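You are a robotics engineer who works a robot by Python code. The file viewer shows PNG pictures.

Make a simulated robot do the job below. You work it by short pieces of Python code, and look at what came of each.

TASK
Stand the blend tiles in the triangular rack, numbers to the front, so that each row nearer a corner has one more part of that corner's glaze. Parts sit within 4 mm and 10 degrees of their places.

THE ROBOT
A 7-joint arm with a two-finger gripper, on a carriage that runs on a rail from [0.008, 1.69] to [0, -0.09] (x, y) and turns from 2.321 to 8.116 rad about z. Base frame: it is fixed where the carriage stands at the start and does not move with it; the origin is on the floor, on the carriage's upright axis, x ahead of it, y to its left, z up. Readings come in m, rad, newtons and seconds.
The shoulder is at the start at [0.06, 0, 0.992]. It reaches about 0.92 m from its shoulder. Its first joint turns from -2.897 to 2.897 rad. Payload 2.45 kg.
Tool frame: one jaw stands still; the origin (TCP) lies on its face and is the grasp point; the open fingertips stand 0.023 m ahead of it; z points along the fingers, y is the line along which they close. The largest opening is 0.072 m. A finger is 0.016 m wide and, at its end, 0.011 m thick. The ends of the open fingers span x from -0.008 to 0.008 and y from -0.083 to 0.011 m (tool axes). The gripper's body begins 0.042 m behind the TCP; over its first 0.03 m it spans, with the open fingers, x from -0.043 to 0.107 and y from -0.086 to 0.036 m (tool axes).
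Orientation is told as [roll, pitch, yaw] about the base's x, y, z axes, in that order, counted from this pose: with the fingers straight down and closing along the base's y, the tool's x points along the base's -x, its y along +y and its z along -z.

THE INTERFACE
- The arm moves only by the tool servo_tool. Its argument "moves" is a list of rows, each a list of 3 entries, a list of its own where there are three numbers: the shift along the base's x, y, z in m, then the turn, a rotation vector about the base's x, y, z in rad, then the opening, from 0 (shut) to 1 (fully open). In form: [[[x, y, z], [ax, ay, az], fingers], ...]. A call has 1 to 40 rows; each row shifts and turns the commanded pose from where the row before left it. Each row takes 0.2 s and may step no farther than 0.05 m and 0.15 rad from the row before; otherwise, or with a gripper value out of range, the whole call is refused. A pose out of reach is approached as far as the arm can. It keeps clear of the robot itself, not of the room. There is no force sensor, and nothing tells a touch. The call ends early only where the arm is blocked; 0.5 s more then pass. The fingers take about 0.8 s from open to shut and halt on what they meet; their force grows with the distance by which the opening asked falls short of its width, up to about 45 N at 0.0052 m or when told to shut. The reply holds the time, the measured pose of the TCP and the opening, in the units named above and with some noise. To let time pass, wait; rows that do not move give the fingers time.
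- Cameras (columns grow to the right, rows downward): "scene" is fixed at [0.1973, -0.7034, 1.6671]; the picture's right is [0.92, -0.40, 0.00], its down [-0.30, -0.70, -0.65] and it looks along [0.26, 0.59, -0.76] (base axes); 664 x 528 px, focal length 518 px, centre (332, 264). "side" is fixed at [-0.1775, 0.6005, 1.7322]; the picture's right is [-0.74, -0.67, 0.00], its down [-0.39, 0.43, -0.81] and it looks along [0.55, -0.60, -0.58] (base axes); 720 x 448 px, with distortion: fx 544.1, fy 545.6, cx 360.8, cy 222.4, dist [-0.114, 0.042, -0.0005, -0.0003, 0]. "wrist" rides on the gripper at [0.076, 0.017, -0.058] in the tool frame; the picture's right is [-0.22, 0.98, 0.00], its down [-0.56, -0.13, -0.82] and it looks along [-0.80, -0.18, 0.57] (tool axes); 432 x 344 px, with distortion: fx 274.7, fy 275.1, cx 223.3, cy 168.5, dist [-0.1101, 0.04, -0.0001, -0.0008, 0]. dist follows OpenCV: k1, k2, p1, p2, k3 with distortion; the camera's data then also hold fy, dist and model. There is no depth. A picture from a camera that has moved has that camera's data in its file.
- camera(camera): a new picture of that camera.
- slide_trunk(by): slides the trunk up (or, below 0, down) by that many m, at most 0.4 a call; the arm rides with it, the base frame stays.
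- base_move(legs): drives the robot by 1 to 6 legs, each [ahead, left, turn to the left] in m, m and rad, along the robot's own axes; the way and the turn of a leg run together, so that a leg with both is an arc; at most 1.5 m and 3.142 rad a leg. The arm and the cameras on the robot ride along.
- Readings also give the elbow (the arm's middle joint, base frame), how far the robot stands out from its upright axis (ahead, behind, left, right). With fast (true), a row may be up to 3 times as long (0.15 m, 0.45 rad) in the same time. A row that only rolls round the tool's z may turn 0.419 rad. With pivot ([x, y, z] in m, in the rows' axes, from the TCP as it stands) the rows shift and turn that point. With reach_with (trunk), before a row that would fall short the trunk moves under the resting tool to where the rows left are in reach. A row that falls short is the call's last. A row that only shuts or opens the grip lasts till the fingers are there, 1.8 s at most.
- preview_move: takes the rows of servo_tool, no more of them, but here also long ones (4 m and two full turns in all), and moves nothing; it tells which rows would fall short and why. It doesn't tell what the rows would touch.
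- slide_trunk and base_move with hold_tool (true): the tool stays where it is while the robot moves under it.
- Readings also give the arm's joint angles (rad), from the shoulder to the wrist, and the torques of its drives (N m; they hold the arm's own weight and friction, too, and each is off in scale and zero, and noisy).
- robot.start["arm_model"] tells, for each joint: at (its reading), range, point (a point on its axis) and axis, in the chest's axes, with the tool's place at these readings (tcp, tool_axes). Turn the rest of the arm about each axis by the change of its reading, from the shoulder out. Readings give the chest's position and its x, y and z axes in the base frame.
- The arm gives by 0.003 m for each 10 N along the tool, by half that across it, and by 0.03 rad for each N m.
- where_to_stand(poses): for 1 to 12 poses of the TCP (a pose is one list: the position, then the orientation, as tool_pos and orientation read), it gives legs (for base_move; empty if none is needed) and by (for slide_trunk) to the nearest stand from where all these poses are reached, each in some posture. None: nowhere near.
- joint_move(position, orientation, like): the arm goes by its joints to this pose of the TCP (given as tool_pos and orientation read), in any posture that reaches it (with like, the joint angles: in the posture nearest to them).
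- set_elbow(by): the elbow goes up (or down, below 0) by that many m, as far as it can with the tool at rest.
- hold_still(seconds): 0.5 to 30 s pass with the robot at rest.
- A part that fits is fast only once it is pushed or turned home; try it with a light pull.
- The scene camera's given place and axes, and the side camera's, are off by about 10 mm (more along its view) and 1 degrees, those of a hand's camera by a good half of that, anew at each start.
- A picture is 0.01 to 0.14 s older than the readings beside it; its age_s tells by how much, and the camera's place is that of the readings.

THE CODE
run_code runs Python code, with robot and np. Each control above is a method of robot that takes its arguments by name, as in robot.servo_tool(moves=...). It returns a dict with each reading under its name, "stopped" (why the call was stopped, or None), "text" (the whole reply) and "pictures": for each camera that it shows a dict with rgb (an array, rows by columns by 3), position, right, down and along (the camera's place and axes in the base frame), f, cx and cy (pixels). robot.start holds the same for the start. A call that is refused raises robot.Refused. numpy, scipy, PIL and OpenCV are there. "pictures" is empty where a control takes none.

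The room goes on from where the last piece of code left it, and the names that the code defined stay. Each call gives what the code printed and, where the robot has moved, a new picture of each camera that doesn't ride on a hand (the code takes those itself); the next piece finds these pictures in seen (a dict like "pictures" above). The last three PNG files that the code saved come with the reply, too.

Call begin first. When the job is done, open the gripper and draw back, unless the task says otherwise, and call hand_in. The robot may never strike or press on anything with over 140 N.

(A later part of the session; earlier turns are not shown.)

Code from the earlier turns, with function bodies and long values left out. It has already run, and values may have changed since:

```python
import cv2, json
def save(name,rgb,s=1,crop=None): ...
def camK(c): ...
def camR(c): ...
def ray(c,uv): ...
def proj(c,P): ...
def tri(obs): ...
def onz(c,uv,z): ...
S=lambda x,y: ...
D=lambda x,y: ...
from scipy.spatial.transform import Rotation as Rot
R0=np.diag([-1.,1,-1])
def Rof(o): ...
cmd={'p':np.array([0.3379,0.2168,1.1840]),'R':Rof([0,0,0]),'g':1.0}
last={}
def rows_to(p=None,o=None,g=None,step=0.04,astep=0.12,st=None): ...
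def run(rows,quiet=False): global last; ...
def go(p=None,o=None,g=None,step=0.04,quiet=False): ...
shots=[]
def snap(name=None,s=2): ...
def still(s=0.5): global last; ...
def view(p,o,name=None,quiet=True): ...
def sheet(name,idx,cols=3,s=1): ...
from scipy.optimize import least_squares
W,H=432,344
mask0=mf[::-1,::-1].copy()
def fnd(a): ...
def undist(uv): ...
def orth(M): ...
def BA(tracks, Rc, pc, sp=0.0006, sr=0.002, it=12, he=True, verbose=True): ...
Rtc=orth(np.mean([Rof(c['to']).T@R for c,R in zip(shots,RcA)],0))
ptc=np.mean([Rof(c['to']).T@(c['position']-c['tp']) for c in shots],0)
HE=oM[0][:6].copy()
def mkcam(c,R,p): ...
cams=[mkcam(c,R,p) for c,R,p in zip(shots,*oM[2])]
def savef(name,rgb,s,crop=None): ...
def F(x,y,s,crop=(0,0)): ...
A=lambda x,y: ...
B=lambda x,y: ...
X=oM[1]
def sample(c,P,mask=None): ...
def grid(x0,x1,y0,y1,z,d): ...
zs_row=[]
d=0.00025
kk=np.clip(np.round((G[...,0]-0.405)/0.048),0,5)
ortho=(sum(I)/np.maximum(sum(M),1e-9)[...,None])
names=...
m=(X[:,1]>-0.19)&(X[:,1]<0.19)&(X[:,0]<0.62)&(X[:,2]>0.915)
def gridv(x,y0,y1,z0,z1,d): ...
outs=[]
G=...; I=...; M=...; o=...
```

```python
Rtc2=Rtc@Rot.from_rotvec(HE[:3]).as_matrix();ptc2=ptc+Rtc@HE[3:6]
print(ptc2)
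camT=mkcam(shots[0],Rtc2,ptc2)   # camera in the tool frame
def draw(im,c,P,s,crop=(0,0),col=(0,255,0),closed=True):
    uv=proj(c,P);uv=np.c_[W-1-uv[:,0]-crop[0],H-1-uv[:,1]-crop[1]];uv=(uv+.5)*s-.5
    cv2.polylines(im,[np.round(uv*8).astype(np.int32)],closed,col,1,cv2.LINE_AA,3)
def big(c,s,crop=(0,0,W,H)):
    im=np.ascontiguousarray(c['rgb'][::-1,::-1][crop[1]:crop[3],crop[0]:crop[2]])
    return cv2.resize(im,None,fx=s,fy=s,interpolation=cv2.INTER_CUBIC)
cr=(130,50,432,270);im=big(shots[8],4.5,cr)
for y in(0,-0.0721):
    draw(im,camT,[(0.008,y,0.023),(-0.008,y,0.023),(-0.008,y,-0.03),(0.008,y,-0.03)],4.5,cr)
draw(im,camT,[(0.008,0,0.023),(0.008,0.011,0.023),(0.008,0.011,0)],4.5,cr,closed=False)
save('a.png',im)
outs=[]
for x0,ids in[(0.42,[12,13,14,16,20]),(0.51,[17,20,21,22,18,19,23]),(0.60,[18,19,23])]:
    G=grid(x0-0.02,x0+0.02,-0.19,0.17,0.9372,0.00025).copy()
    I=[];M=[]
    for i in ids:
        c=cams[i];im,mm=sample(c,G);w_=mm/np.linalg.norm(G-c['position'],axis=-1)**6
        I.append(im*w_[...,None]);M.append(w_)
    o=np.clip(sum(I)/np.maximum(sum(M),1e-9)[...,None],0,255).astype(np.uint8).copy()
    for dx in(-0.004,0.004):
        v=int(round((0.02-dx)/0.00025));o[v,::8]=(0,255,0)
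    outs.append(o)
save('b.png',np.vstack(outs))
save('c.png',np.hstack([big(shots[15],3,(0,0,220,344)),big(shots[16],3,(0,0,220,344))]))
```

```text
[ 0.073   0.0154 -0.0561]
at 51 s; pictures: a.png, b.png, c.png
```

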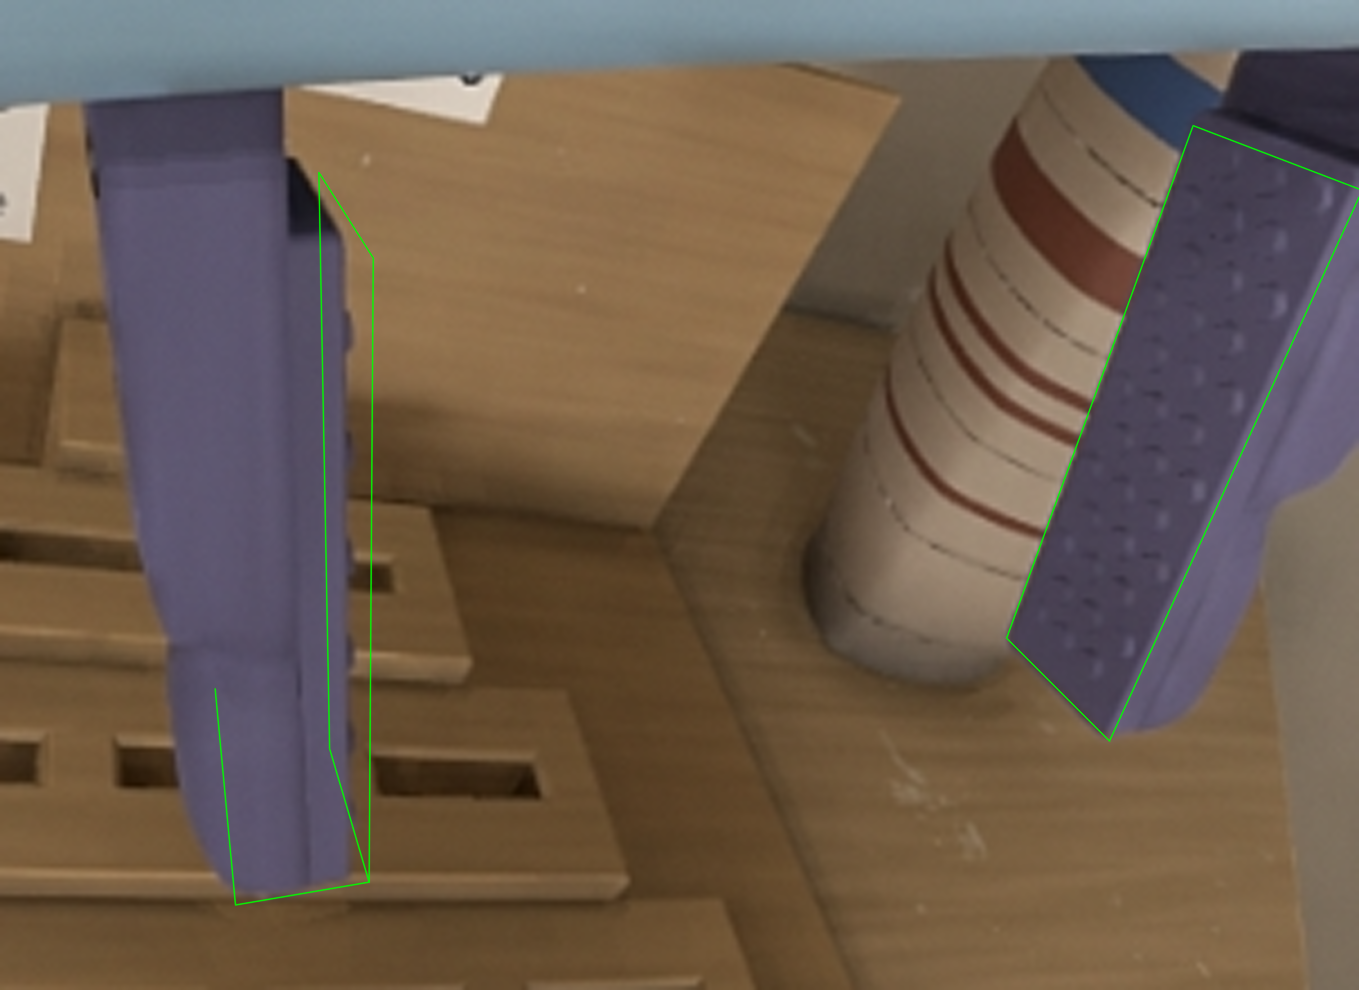

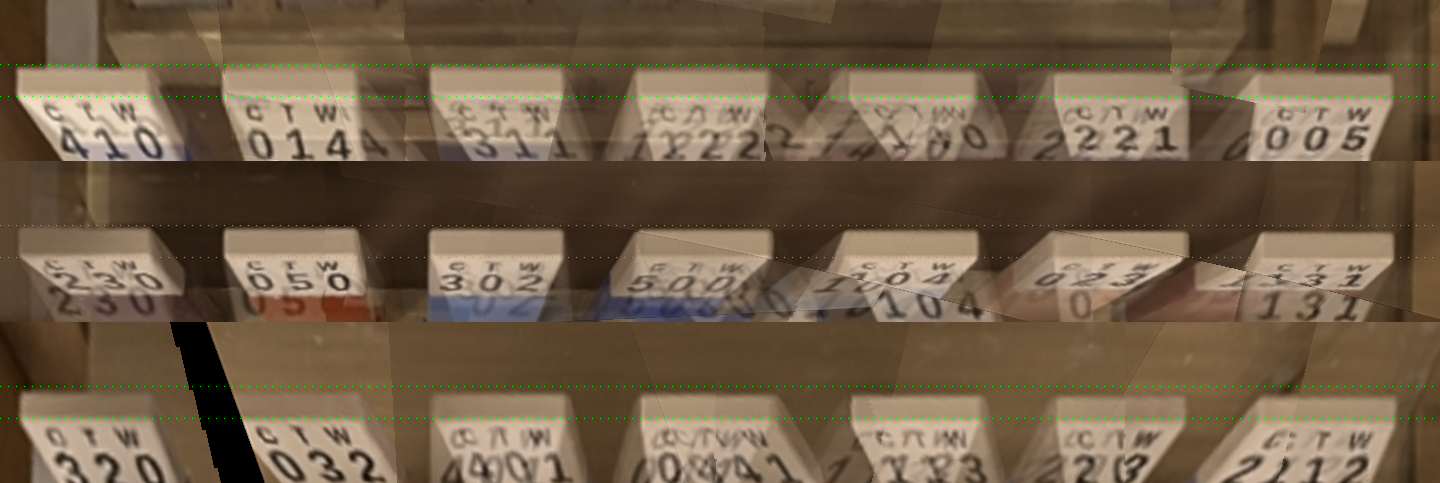

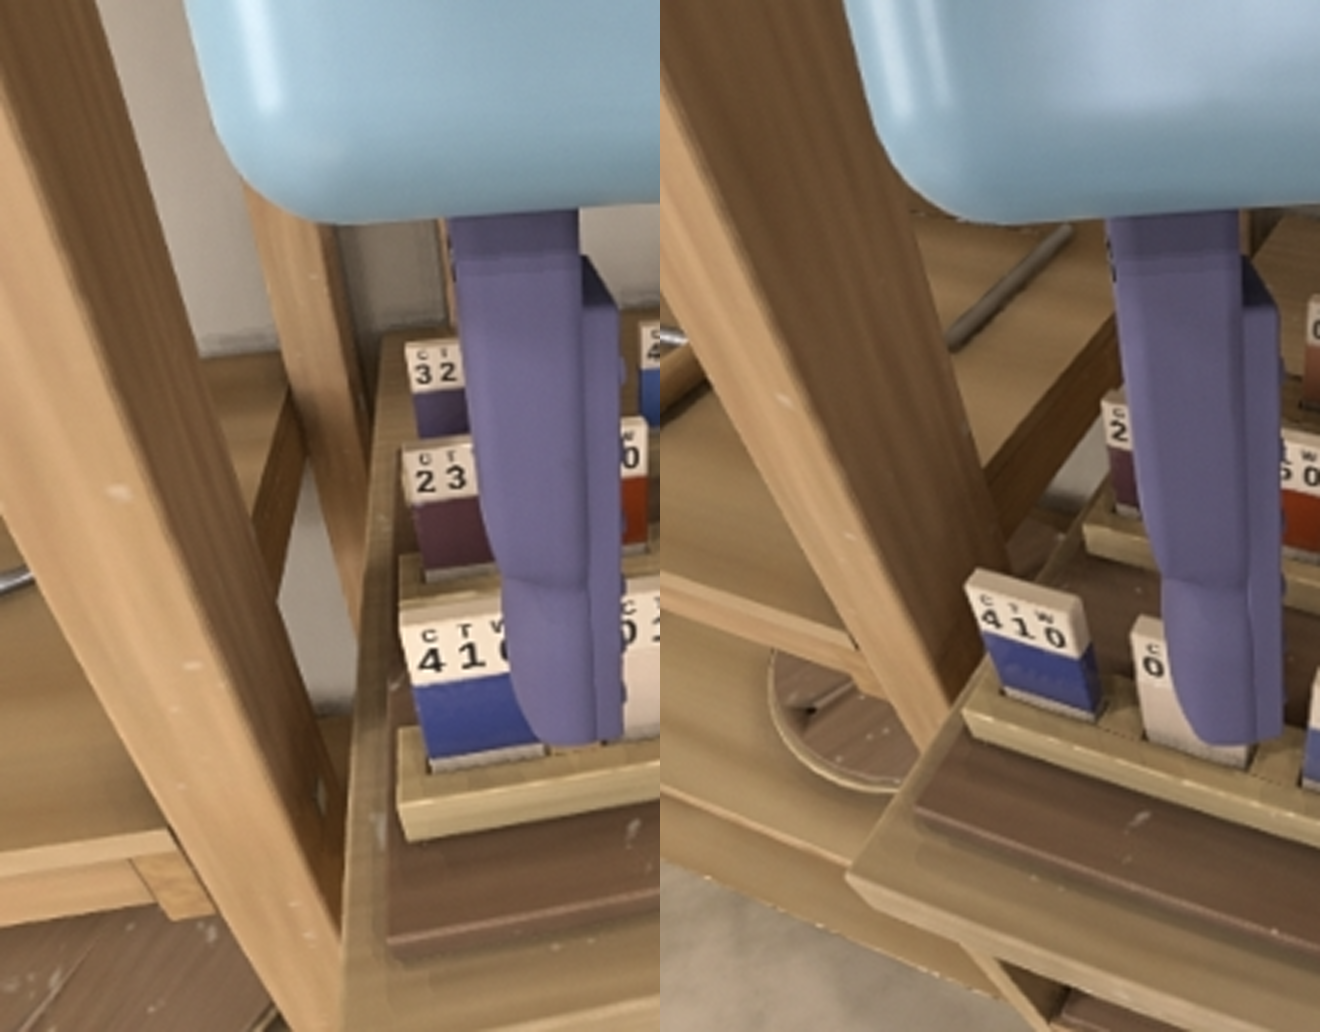

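```python
def vline(obs):
    A_=[];b_=[]
    for c,uv in obs:
        v=ray(c,uv)[0];n=np.array([-v[1],v[0]]);n/=np.linalg.norm(n);A_.append(n);b_.append(n@c['position'][:2])
    A_=np.array(A_);b_=np.array(b_);s=np.linalg.lstsq(A_,b_,rcond=None)[0];return s,A_@s-b_
print('post front corner',vline([(cams[15],F(0,180,3)),(cams[15],F(330,930,3)),(cams[16],F(0,90,3)),(cams[16],F(290,705,3))]))
print('post back corner',vline([(cams[15],F(97,0,3)),(cams[15],F(330,770,3)),(cams[16],F(245,215,3)),(cams[16],F(352,570,3))]))
print('board top left',tri([(cams[0],F(71,72,1)),(cams[9],F(17,1105-1032,1)),(cams[7],F(469-432,767-688,1)),(cams[23],F(1131-864,1117-1032,1))]))
Q=X[(X[:,0]>0.66)&(X[:,0]<0.72)&(X[:,1]<-0.22)&(X[:,1]>-0.45)&(X[:,2]>0.92)];print(len(Q),np.percentile(Q,[5,50,95],axis=0))
Q=X[(X[:,0]>0.72)];print(np.round(Q,3))
```

```text
post front corner (array([0.44 , 0.226]), array([-0.0024,  0.0023, -0.0008,  0.0009]))
post back corner (array([0.4969, 0.2195]), array([ 0.0008, -0.0008, -0.0006,  0.0006]))
board top left (array([ 0.6787, -0.2228,  1.0046]), [array([ 2.2, -1.9]), array([ 3.8, -2.1]), array([-1.6,  8.7]), array([-1.4, -3.1])])
255 [[ 0.6789 -0.3286  0.9313]
 [ 0.6804 -0.2709  0.9449]
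 [ 0.683  -0.2369  0.9651]]
[[ 0.837 -0.142  1.032]
 [ 0.831 -0.059  0.849]
 [ 0.784 -0.177  0.889]
 [ 0.833 -0.241  0.872]
 [ 0.79  -0.308  0.875]
 [ 0.837  0.12   0.885]
 [ 0.836  0.144  0.855]
 [ 0.817  0.126  0.858]
 [ 0.836  0.12   0.918]
 [ 0.838 -0.277  0.891]
 [ 0.835 -0.275  0.866]
 [ 0.833  0.188  0.861]
 [ 0.771  0.223  0.918]
 [ 0.83  -0.302  0.896]
 [ 0.836 -0.275  0.9  ]
 [ 0.776  0.257  0.88 ]
 [ 0.769  0.219  0.965]
 [ 0.773  0.226  0.974]
 [ 0.847 -0.315  0.861]
 [ 0.833 -0.298  0.866]
 [ 0.837 -0.276  0.856]
 [ 0.722 -0.095  0.85 ]
 [ 0.722 -0.095  0.85 ]]
at 51 s; pictures: none, as the robot has not moved
```

```python
def onx(c,uv,x):
    v=ray(c,uv);o=np.array(c['position']);return o+v*((x-o[0])/v[:,0:1])
for p in[(300,599),(300,611),(300,643),(590,642),(840,636)]: print(p,onx(*A(*p),0.5105))
G=gridv(0.680,-0.55,-0.21,0.9,1.04,0.0005)
ims=[]
for i in(0,7,23,22):
    im,mm=sample(cams[i],G);o=np.clip(im,0,255).astype(np.uint8).copy()
    for z in np.arange(0.92,1.04,0.01):
        v=int(round((1.04-z)/0.0005));cv2.line(o,(0,v),(35,v),(255,255,255));cv2.putText(o,'%.2f'%z,(38,v+4),0,0.4,(255,255,255))
    ims.append(o)
save('a.png',np.vstack([np.hstack(ims[:2]),np.hstack(ims[2:])]))
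def look(name=None):
    r=still();c=snap(name);c['tp']=np.array(r['tool_pos']);c['to']=np.array(r['orientation']);c['gw']=r['gripper_width'];c['q']=r['joint angles']
    Ra=orth(camR(c)).T@Rtc.T;Rb=Rof(c['to']);R=orth(Ra+Rb)
    p=((c['position']-Ra@ptc)+c['tp'])/2
    d=mkcam(c,R@Rtc2,p+R@ptc2);d['Rt']=R;d['pt']=p;d['dis']=(c['position']-Ra@ptc)-c['tp']
    return d
go([0.51,0.0,1.05],[0,0,0],g=0.57,quiet=True)
for i in range(8):
    c=look();print(np.round((c['pt']-cmd['p'])*1e3,1),np.round(c['dis']*1e3,1),np.round(Rot.from_matrix(c['Rt']@cmd['R'].T).as_rotvec()*1e3,1),c['gw'],last['t'])
    go(cmd['p']+[0,0,-0.006],quiet=True)
```

```text
(300, 599) [[ 0.5105 -0.3055  0.8926]]
(300, 611) [[ 0.5105 -0.3052  0.8879]]
(300, 643) [[ 0.5105 -0.3042  0.8746]]
(590, 642) [[ 0.5105 -0.3577  0.873 ]]
(840, 636) [[ 0.5105 -0.41    0.8719]]
[-2.4 -1.2 -1.1] [-0.6 -0.5  1.8] [ 1.6  1.5 -1.1] 0.0407 52.6
[-2.1 -1.5 -0.9] [-2.3  0.3 -1.5] [ 1.4  1.5 -0. ] 0.0407 53.6
[-1.2 -0.4 -0.5] [-0.4 -0.   1. ] [ 1.9  2.1 -1.2] 0.0407 54.5
[-0.5 -0.2  0.6] [0.8 0.4 1.5] [ 0.9  1.8 -0.9] 0.0407 55.5
[-0.6 -0.5 -0.4] [ 0.7  0.1 -0.7] [ 1.7  1.7 -0.6] 0.0407 56.6
[-0.7 -0.5  0.4] [ 1.  -0.6  0.4] [ 1.7  1.3 -1.1] 0.0407 57.5
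[-1.   0.2  0.9] [-0.4  0.9  0.3] [ 1.8  1.5 -0.1] 0.0407 58.5
[-0.7 -0.4  0.6] [-0.3 -0.1 -1.1] [ 1.7  1.5 -1. ] 0.0407 59.7
at 60 s; pictures: scene, side, a.png
```

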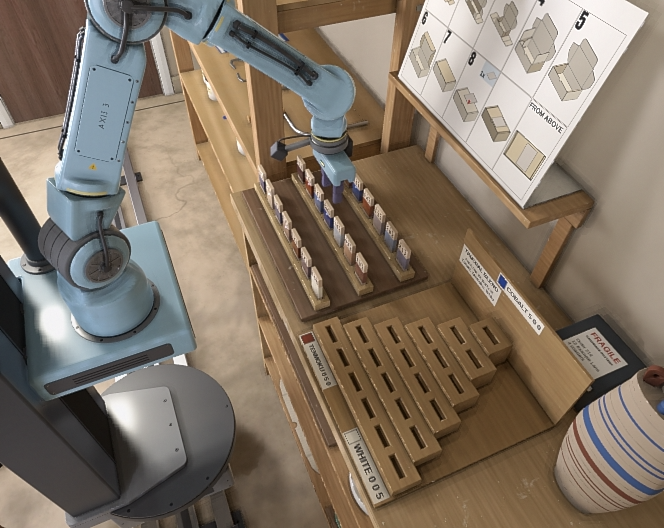

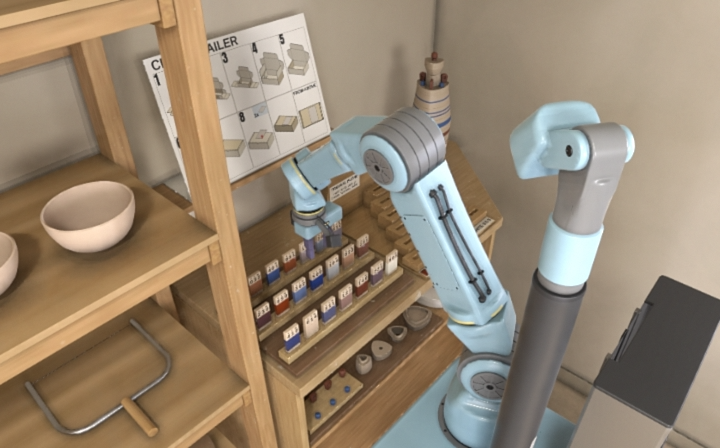

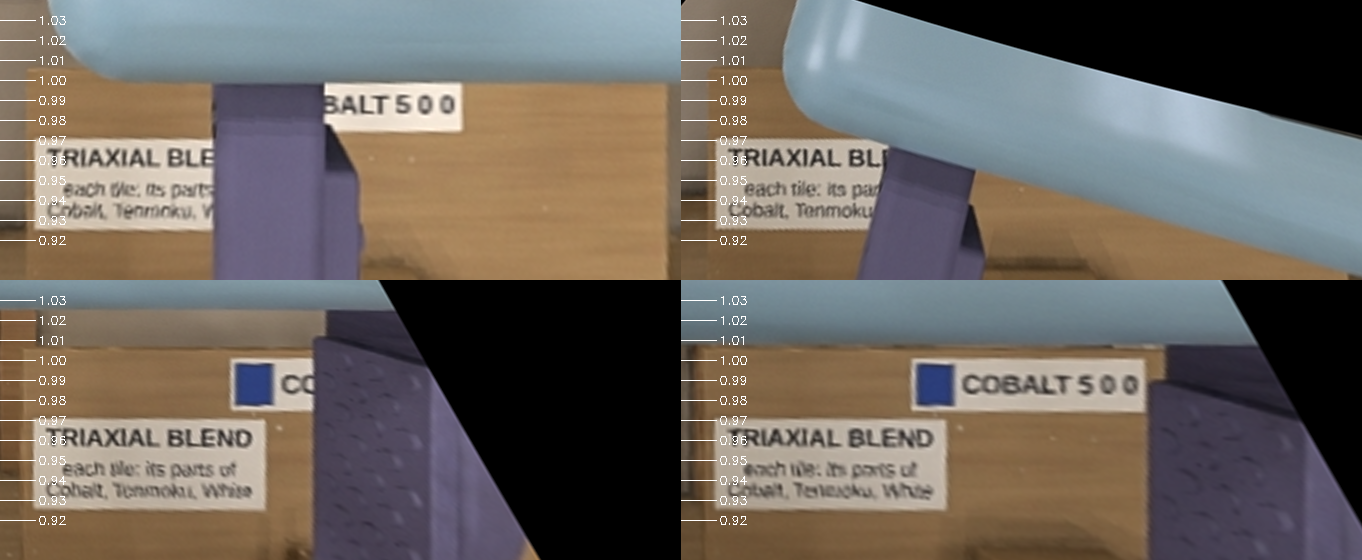

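```python
TW,TT,TH=0.033,0.007,0.070
ZT=0.9372
def tile_home(n):
    for r_,row in enumerate(names):
        if n in row:
            j=row.index(n);y=[-0.0061,-0.0065,-0.0069][r_]+0.052*(3-j)
            return np.array([[0.4194,0.5094,0.5992][r_]+0.0033*y,y,ZT])   # centre of top face
RYAW=-0.009
def slot(n):
    C,T,Wh=map(int,n);u=0.048*C;v=0.025*(T-Wh)
    return np.array([0.4094+u-RYAW*v,-0.3800+v+RYAW*u,0.8746+0.0071*C])
def box(top,R,w=TW,t=TT,h=TH):
    f=np.array([(-t/2,w/2,0),(-t/2,-w/2,0),(-t/2,-w/2,-h),(-t/2,w/2,-h)])@R.T+top
    tp=np.array([(-t/2,w/2,0),(-t/2,-w/2,0),(t/2,-w/2,0),(t/2,w/2,0)])@R.T+top
    return f,tp
Rz=lambda a:Rot.from_rotvec([0,0,a]).as_matrix()
def settle(p,o=None,tol=0.0006,n=4,gain=0.8,verbose=True):
    # bring the measured pose to p by small corrections of the command
    p=np.array(p)
    for i in range(n+1):
        c=look();e=p-c['pt']
        if verbose: print('  settle',np.round(e*1e3,1),end=';')
        if (np.abs(e[:2]).max()<tol and abs(e[2])<2*tol) or i==n: break
        go(cmd['p']+gain*e,quiet=True)
    if verbose: print()
    return c
def grasp_pose(n,pitch=0.,gap=0.0):
    t=tile_home(n);R=Rof([0,pitch,-0.003])
    return t+[0,0.0155+gap,-0.008]-0.013*R[:,2],[0,pitch,-0.003]
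p,o=grasp_pose('500',-0.26,0.0035)
go(p+[0,0,0.045],o,g=0.545)
go(p+[0,0,0.028],step=0.01)
c=settle(p+[0,0,0.028])
cr=(100,120,360,344);im=big(c,4,cr)
for n in('500','104','302'):
    for P in box(tile_home(n),Rz(-0.003),h=0.058): draw(im,c,P,4,cr)
save('a.png',im);print(c['gw'])
```

```text
t 61.3 pos [0.507, 0.0136, 0.9872] err mm [1.  1.1 0.4] o [0.002, -0.261, -0.003] w 0.0399  
t 62.0 pos [0.5075, 0.0127, 0.9696] err mm [ 1.5  0.2 -0.2] o [0.002, -0.259, -0.005] w 0.0399  
  settle [-1.8 -0.3 -0.5];  settle [1.4 0.2 0.4];  settle [0.6 0.8 0.9];  settle [ 0.2 -0.4 -0.9];
0.0399
at 65 s; pictures: scene, side, a.png
```

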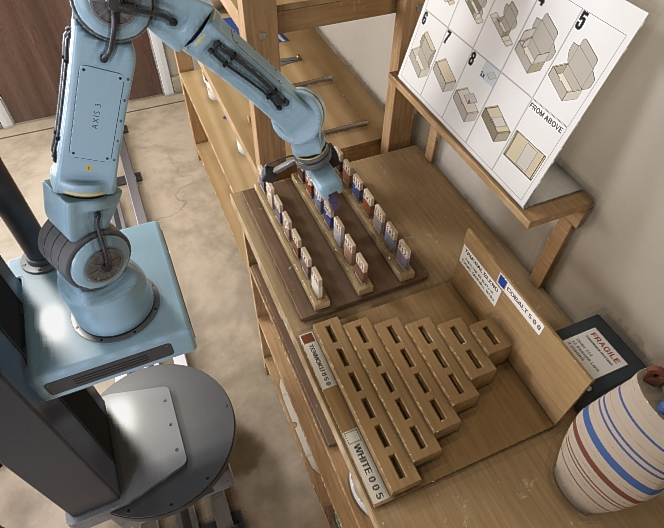

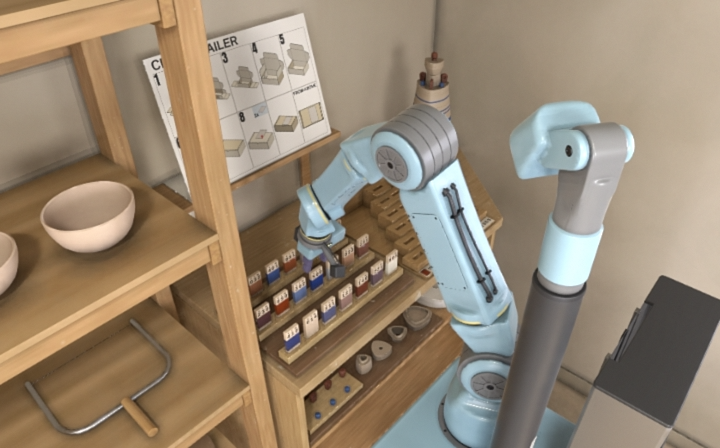

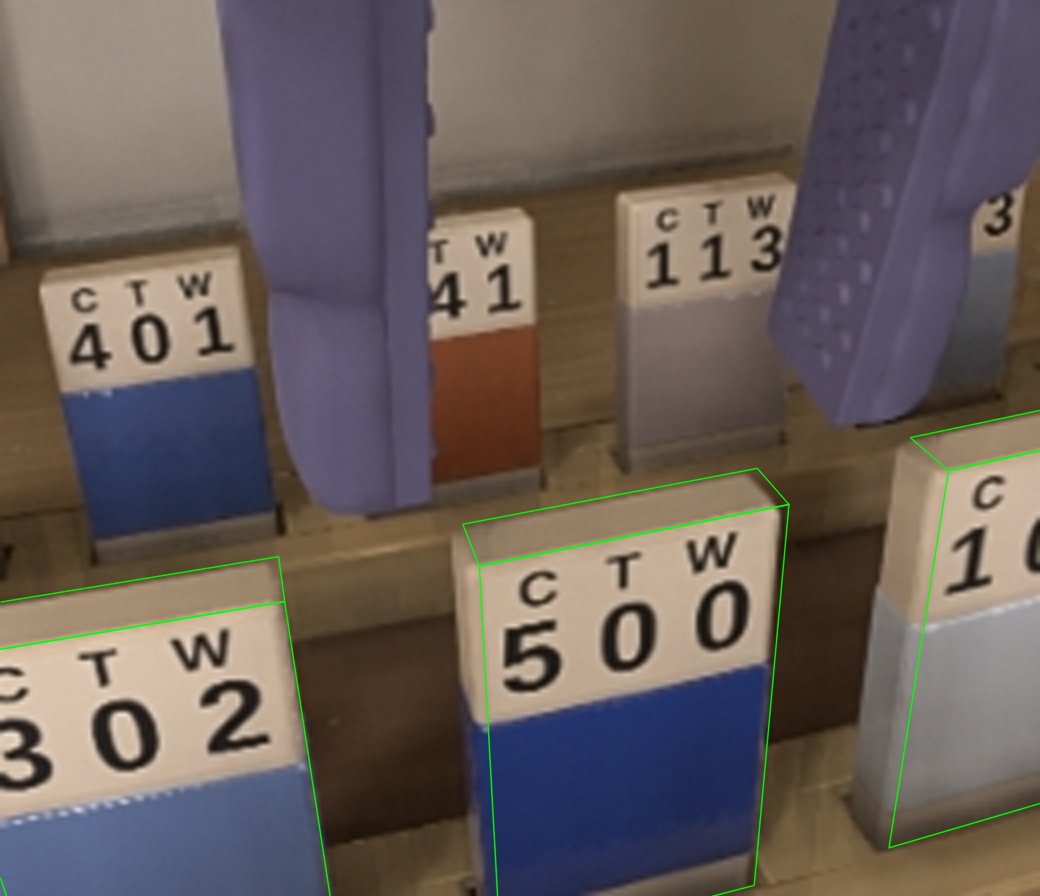

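```python
go(cmd['p']+[0,0,-0.028],step=0.008)
c1=look();print((p-c1['pt'])*1e3)
cr=(100,100,360,344);im=big(c1,3,cr)
for n in('500','104','302'):
    for P in box(tile_home(n),Rz(-0.003),h=0.058): draw(im,c1,P,3,cr)
save('a.png',im)
```

```text
t 66.7 pos [0.5063, 0.0143, 0.9411] err mm [ 0.1  1.2 -1.2] o [0.002, -0.259, -0.005] w 0.0399  
[ 0.1969 -1.7224 -0.3307]
at 67 s; pictures: scene, side, a.png
```

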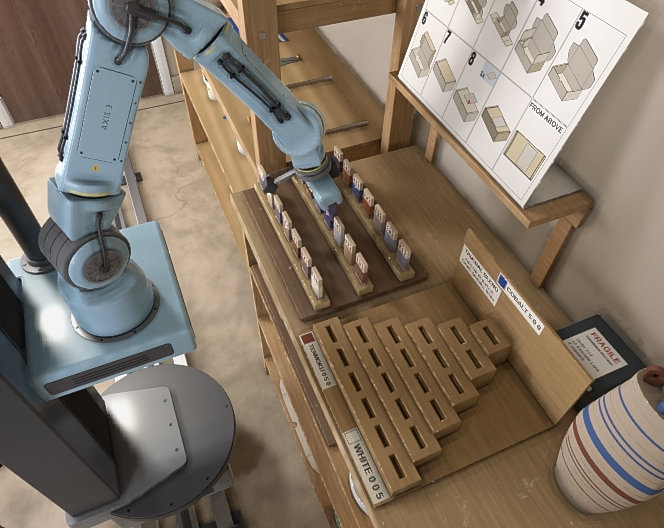

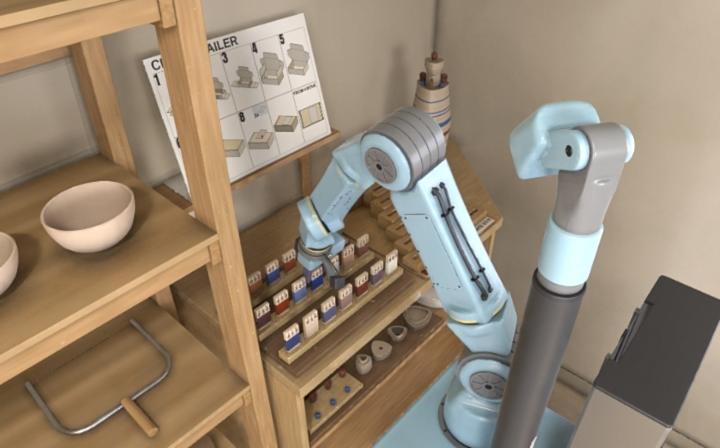

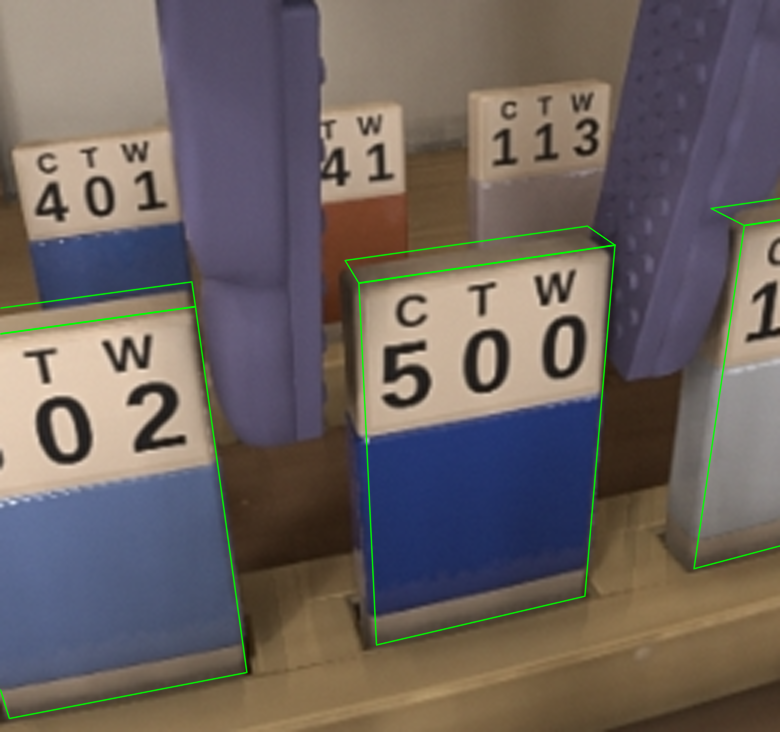

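```python
go(cmd['p']+[0,-0.004,0])
c2=look();print((p-c2['pt'])*1e3)
go(g=0.40)
c3=look();print((p-c3['pt'])*1e3,c3['gw'])
go(cmd['p']+[0,0,0.03],step=0.006)
c4=look();print((p-c4['pt'])*1e3,c4['gw'])
cr=(150,130,340,344)
save('a.png',np.hstack([big(c,2.5,cr) for c in(c2,c3,c4)]))
```

```text
t 67.7 pos [0.5051, 0.0086, 0.942] err mm [-1.1 -0.5 -0.3] o [0.002, -0.259, -0.003] w 0.0399  
[ 0.814   4.0421 -0.5961]
t 69.0 pos [0.5051, 0.0085, 0.9419] err mm [-1.1 -0.6 -0.4] o [0.002, -0.259, -0.003] w 0.0327  
[ 0.8159  4.1616 -0.5509] 0.0327
t 71.2 pos [0.5067, 0.0084, 0.9698] err mm [ 0.5 -0.7 -2.5] o [0.002, -0.259, -0.005] w 0.0327  
[ -0.2049   3.6136 -28.7783] 0.0327
at 72 s; pictures: scene, side, a.png
```

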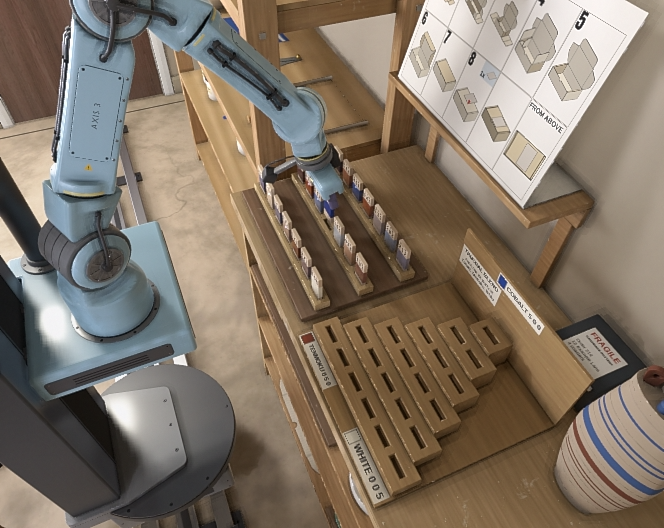

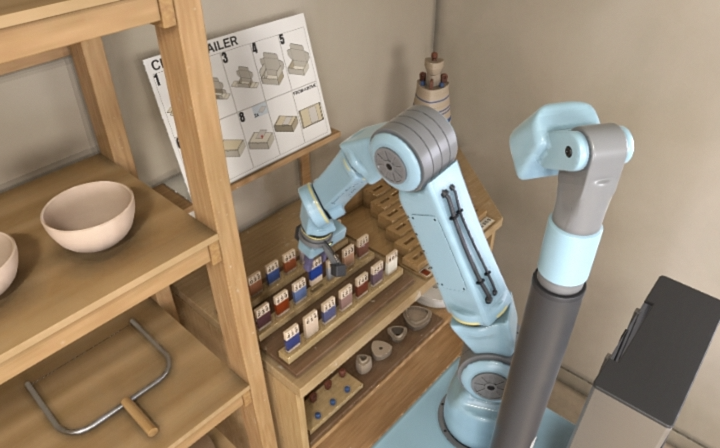

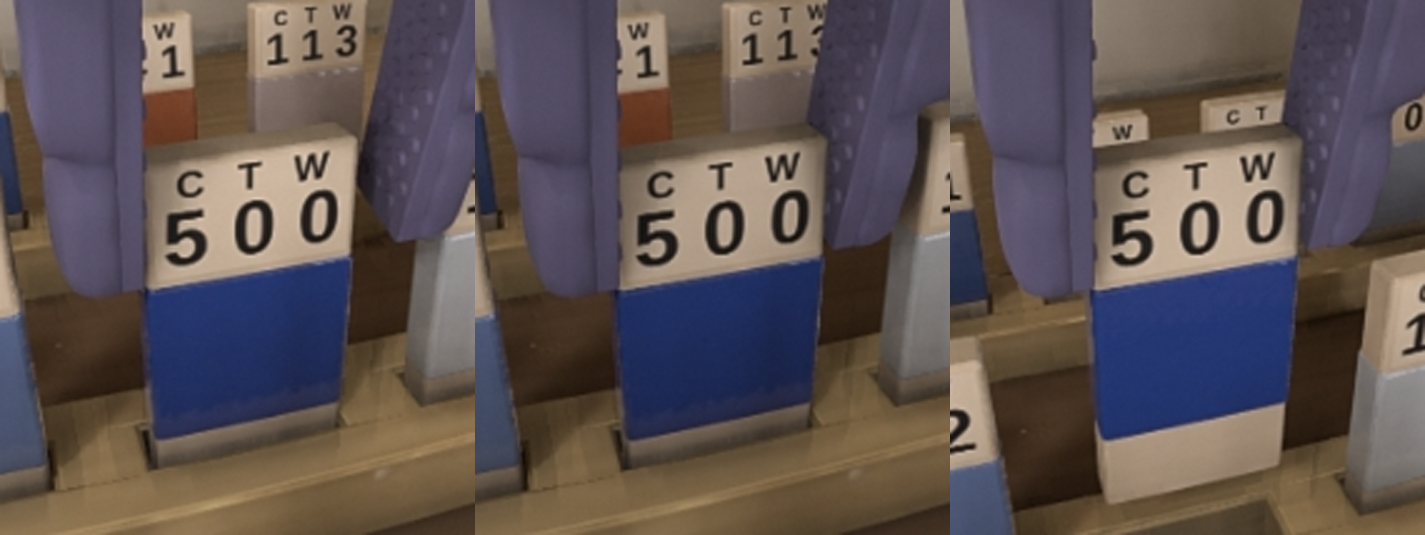

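```python
from scipy.ndimage import map_coordinates,gaussian_filter
def getgrad(c):
    if '_im' not in c: c['_im']=gaussian_filter(np.sqrt(c['rgb'].astype(np.float32)/255)*255,(0.6,0.6,0))
    return c['_im']
def edge_meas(c,P,Dn,rng=3.,mask=None,sign=None):
    # P pts on edges, Dn edge directions; returns uv of strongest edge along normal, normal, strength
    uv=proj(c,P);tg=proj(c,P+1e-4*Dn)-uv;tg/=np.linalg.norm(tg,axis=1,keepdims=True);nn=np.c_[-tg[:,1],tg[:,0]]
    s=np.arange(-rng-0.5,rng+0.51,0.25);im=getgrad(c);acc=0
    for a in(-1.,0,1.):
        q=uv[:,None]+nn[:,None]*s[None,:,None]+a*tg[:,None]
        acc=acc+np.stack([map_coordinates(im[...,k],[q[...,1],q[...,0]],order=1,mode='nearest') for k in range(3)],-1)/3
    dg=acc[:,4:]-acc[:,:-4];g=np.linalg.norm(dg,axis=-1);ss=s[2:-2]
    if sign is not None:
        sg=np.sign((nn*(proj(c,P+1e-4*sign)-uv)).sum(1));g=np.maximum(0,dg.sum(-1)*sg[:,None]/1.732)
    k=g.argmax(1);kk=np.clip(k,1,len(ss)-2);i=np.arange(len(k))
    a,b,d=g[i,kk-1],g[i,kk],g[i,kk+1];off=ss[kk]+0.25*np.clip(0.5*(a-d)/np.minimum(a-2*b+d,-1e-6),-1,1)
    ok=(k==kk)&(uv[:,0]>4)&(uv[:,0]<W-5)&(uv[:,1]>4)&(uv[:,1]<H-5)
    if mask is not None: ok&=mask[np.clip(uv[:,1],0,H-1).astype(int),np.clip(uv[:,0],0,W-1).astype(int)]>0
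    return uv+nn*off[:,None],nn,b*ok
def rect(c,top,R,s=0.0002):
    G=gridv(-TT/2,-0.024,0.024,-0.078,0.008,s)@R.T+top
    im,_=sample(c,G);o=np.clip(im,0,255).astype(np.uint8).copy()
    for y in(-TW/2,TW/2): o[::6,int(round((0.024-y)/s))]=(0,255,0)
    for z in(0,-0.0217,-0.0522,-TH): o[int(round((0.008-z)/s)),::6]=(0,255,0)
    return o
th=tile_home('500');Rh=Rz(-0.003)
rel=c3['Rt'].T@(th-c3['pt']);Rrel=c3['Rt'].T@Rh
print(rel)
save('a.png',np.hstack([rect(c,th,Rh),rect(c1,th,Rh),rect(c2,th,Rh),rect(c3,th,Rh),rect(c4,c4['pt']+c4['Rt']@rel,c4['Rt']@Rrel)]),1.2)
```

```text
[-0.0028 -0.0148  0.006 ]
at 72 s; pictures: a.png
```

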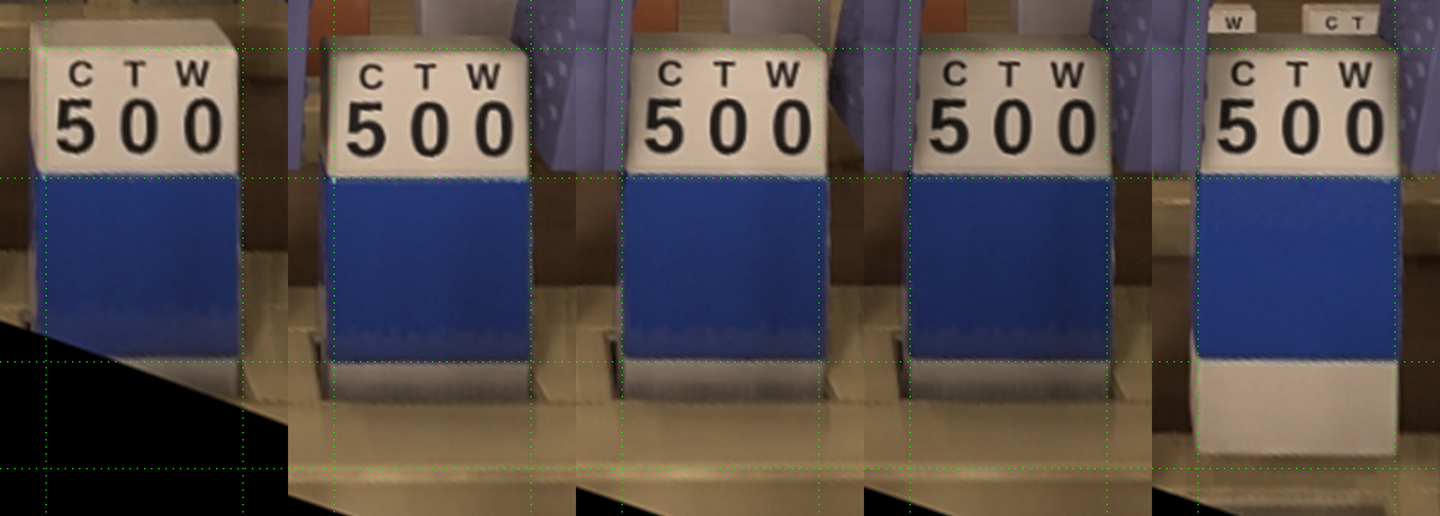

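```python
TH=0.0678
def tile_edges():
    P=[];Dn=[]
    def L(a,b,n):
        a=np.array(a,float);b=np.array(b,float)
        for t in np.linspace(0,1,n): P.append(a+(b-a)*t);Dn.append((b-a)/np.linalg.norm(b-a))
    f=-TT/2;w_=TW/2
    L((f,.013,-0.0213),(f,-.013,-0.0213),10)
    L((f,.013,-0.0518),(f,-.013,-0.0518),10)
    L((f,.014,-TH),(f,-.014,-TH),14)
    L((f,.013,0),(f,-.013,0),8)
    L((f,-w_,-0.054),(f,-w_,-0.066),8)
    L((-f,w_,-0.054),(-f,w_,-0.066),8)
    L((f,-w_,-0.004),(f,-w_,-0.017),6)
    L((f-.0003,-w_-.0003,-0.025),(f-.0003,-w_-.0003,-0.049),8)
    L((-f,w_+.0003,-0.025),(-f,w_+.0003,-0.049),8)
    return np.array(P),np.array(Dn)
TE=tile_edges()
def fit_tile(c,top0,R0_,sp=(0.0008,0.0008,0.0008),sr=(0.015,0.02,0.02),rngs=(4,3,2,1.5),sel=None):
    # c: camera in the same frame as top0,R0_
    x=np.zeros(6);P,Dn=TE
    if sel is not None: P,Dn=P[sel],Dn[sel]
    piv=np.array([0,0,-0.009])
    def pose(x):
        R=R0_@Rot.from_rotvec(x[3:]).as_matrix();return top0+R0_@(x[:3]+piv)-R@piv,R
    for rg in rngs:
        t,R=pose(x);uv,nn,st=edge_meas(c,P@R.T+t,Dn@R.T,rg);ok=st>4
        def res(x):
            t,R=pose(x);return np.r_[((proj(c,P@R.T+t)-uv)*nn).sum(1)[ok]/0.5,x[:3]/sp,x[3:]/sr]
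        s=least_squares(res,x,loss='soft_l1',x_scale=[1e-3]*3+[1e-2]*3);x=s.x
    e=res(x)[:-6]*0.5
    return (*pose(x),x,np.median(np.abs(e)),ok.sum())
def toolcam(c):
    d=mkcam(c,Rtc2,ptc2);return d
rel[1]=-0.0158
hp,hR,x,e,n=fit_tile(toolcam(c4),rel,Rrel);print(hp,x*1e3,e,n)
save('b.png',rect(toolcam(c4),hp,hR),2)
def place_pose(n,hp,hR,h):
    # tool pose that has the tile upright with its bottom h above the slot's rim
    Rw=Rz(RYAW)@hR.T
    top=slot(n)+[0,0,h+TH]
    return top-Rw@hp,Rot.from_matrix(Rw@R0.T).as_euler('xyz')
p,o=place_pose('500',hp,hR,0.012);print(p,o)
go([cmd['p'][0],cmd['p'][1],1.06])
go([0.60,p[1],1.06],o)
go(p+[0,0,0.008],step=0.02)
c=look()
def show_place(c,n,hp,hR,s=4,cr=(110,150,340,344)):
    im=big(c,s,cr)
    for P in box(c['pt']+c['Rt']@hp,c['Rt']@hR,h=TH): draw(im,c,P,s,cr)
    for row in names:
        for m in row:
            q=slot(m)+np.array([(-.006,.019,0),(-.006,-.019,0),(.006,-.019,0),(.006,.019,0)])@Rz(RYAW).T
            Q=(q-c['position'])@camR(c).T
            if (Q[:,2]>0.03).all() and np.abs(Q[:,:2]/Q[:,2:]).max()<1: draw(im,c,q,s,cr,(255,0,0) if m==n else (0,200,255))
    return im
def bot_err(c,n,hp,hR):
    b=c['pt']+c['Rt']@(hp+hR@[0,0,-TH]);return b-slot(n)
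print(bot_err(c,'500',hp,hR)*1e3)
save('a.png',show_place(c,'500',hp,hR,3,(0,0,W,H)))
```

```text
[-0.0029 -0.0156  0.0062] [ 0.1894  0.2957 -0.1729  7.1131  1.5516 -7.4037] 0.3548684488050503 74
[ 0.645  -0.3666  0.9951] [-0.0046 -0.2601 -0.0004]
t 72.7 pos [0.5038, 0.0089, 1.0597] err mm [-2.4 -0.2 -0.3] o [0.002, -0.259, -0.005] w 0.0327  
t 75.2 pos [0.6005, -0.3693, 1.0593] err mm [ 0.5 -2.7 -0.7] o [-0.006, -0.262, 0.002] w 0.0327  
t 76.5 pos [0.6468, -0.3688, 1.002] err mm [ 1.8 -2.2 -1.1] o [-0.007, -0.262, -0.001] w 0.0327  
[ 1.5872 -3.0865 18.752 ]
at 77 s; pictures: scene, side, b.png, a.png
```

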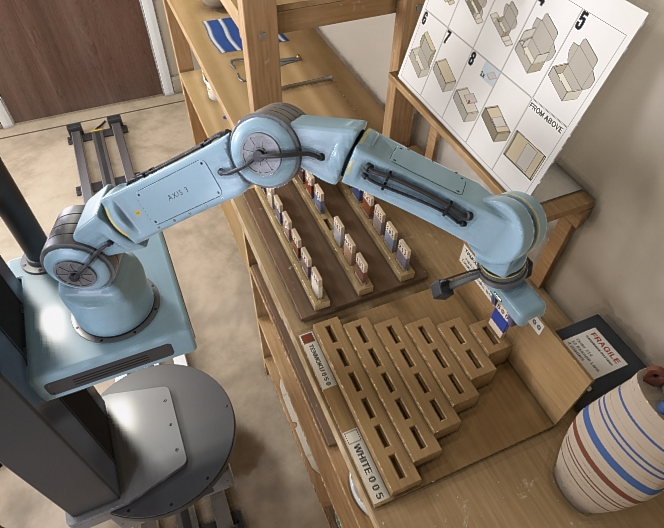

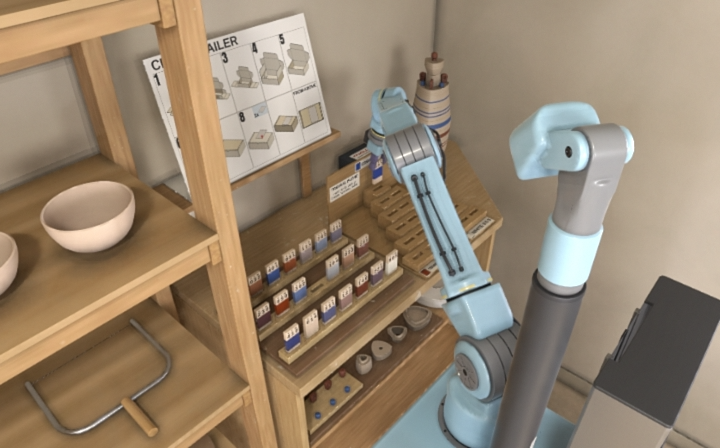

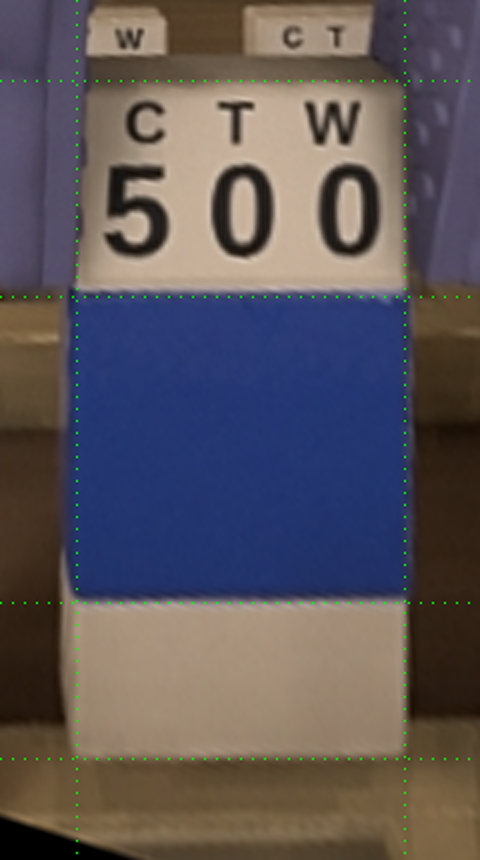

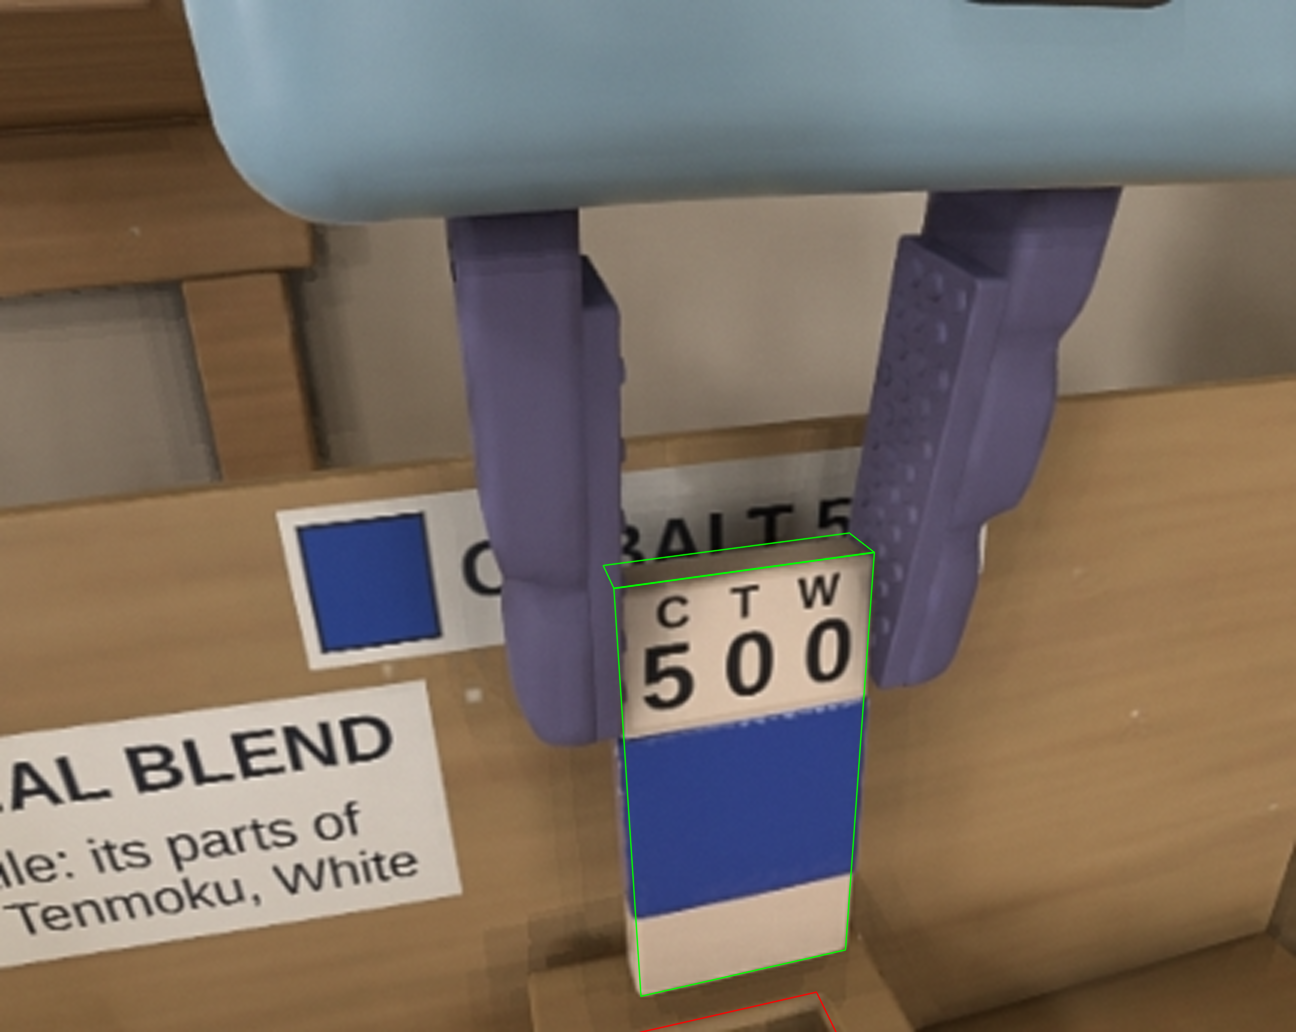

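```python
def align(n,hp,hR,hs=(0.011,0.006,0.003),tol=0.0007,extra=4,c=None,verbose=True):
    # step down while correcting sideways
    c=c or look();e=bot_err(c,n,hp,hR);log=[e]
    for h in hs:
        go(cmd['p']+np.r_[-0.7*e[:2],h-e[2]],step=0.01,quiet=True)
        c=look();e=bot_err(c,n,hp,hR);log.append(e)
    for i in range(extra):
        if np.abs(e[:2]).max()<tol: break
        go(cmd['p']+np.r_[-0.55*e[:2],0.5*(hs[-1]-e[2])],quiet=True)
        c=look();e=bot_err(c,n,hp,hR);log.append(e)
    if verbose: print(' align',*[np.round(a*1e3,1) for a in log])
    return c,e
c,e=align('500',hp,hR,c=c,hs=(0.012,0.007,0.004))
im=show_place(c,'500',hp,hR,7,(170,250,320,344));save('a.png',np.vstack([im,big(c,7,(170,250,320,344))]))
```

```text
align [ 1.6 -3.1 18.8] [ 1.7  1.7 12.8] [-1.8  0.1  7. ] [-0.9 -0.7  3. ] [-0.2  0.4  3.4]
at 81 s; pictures: scene, side, a.png
```

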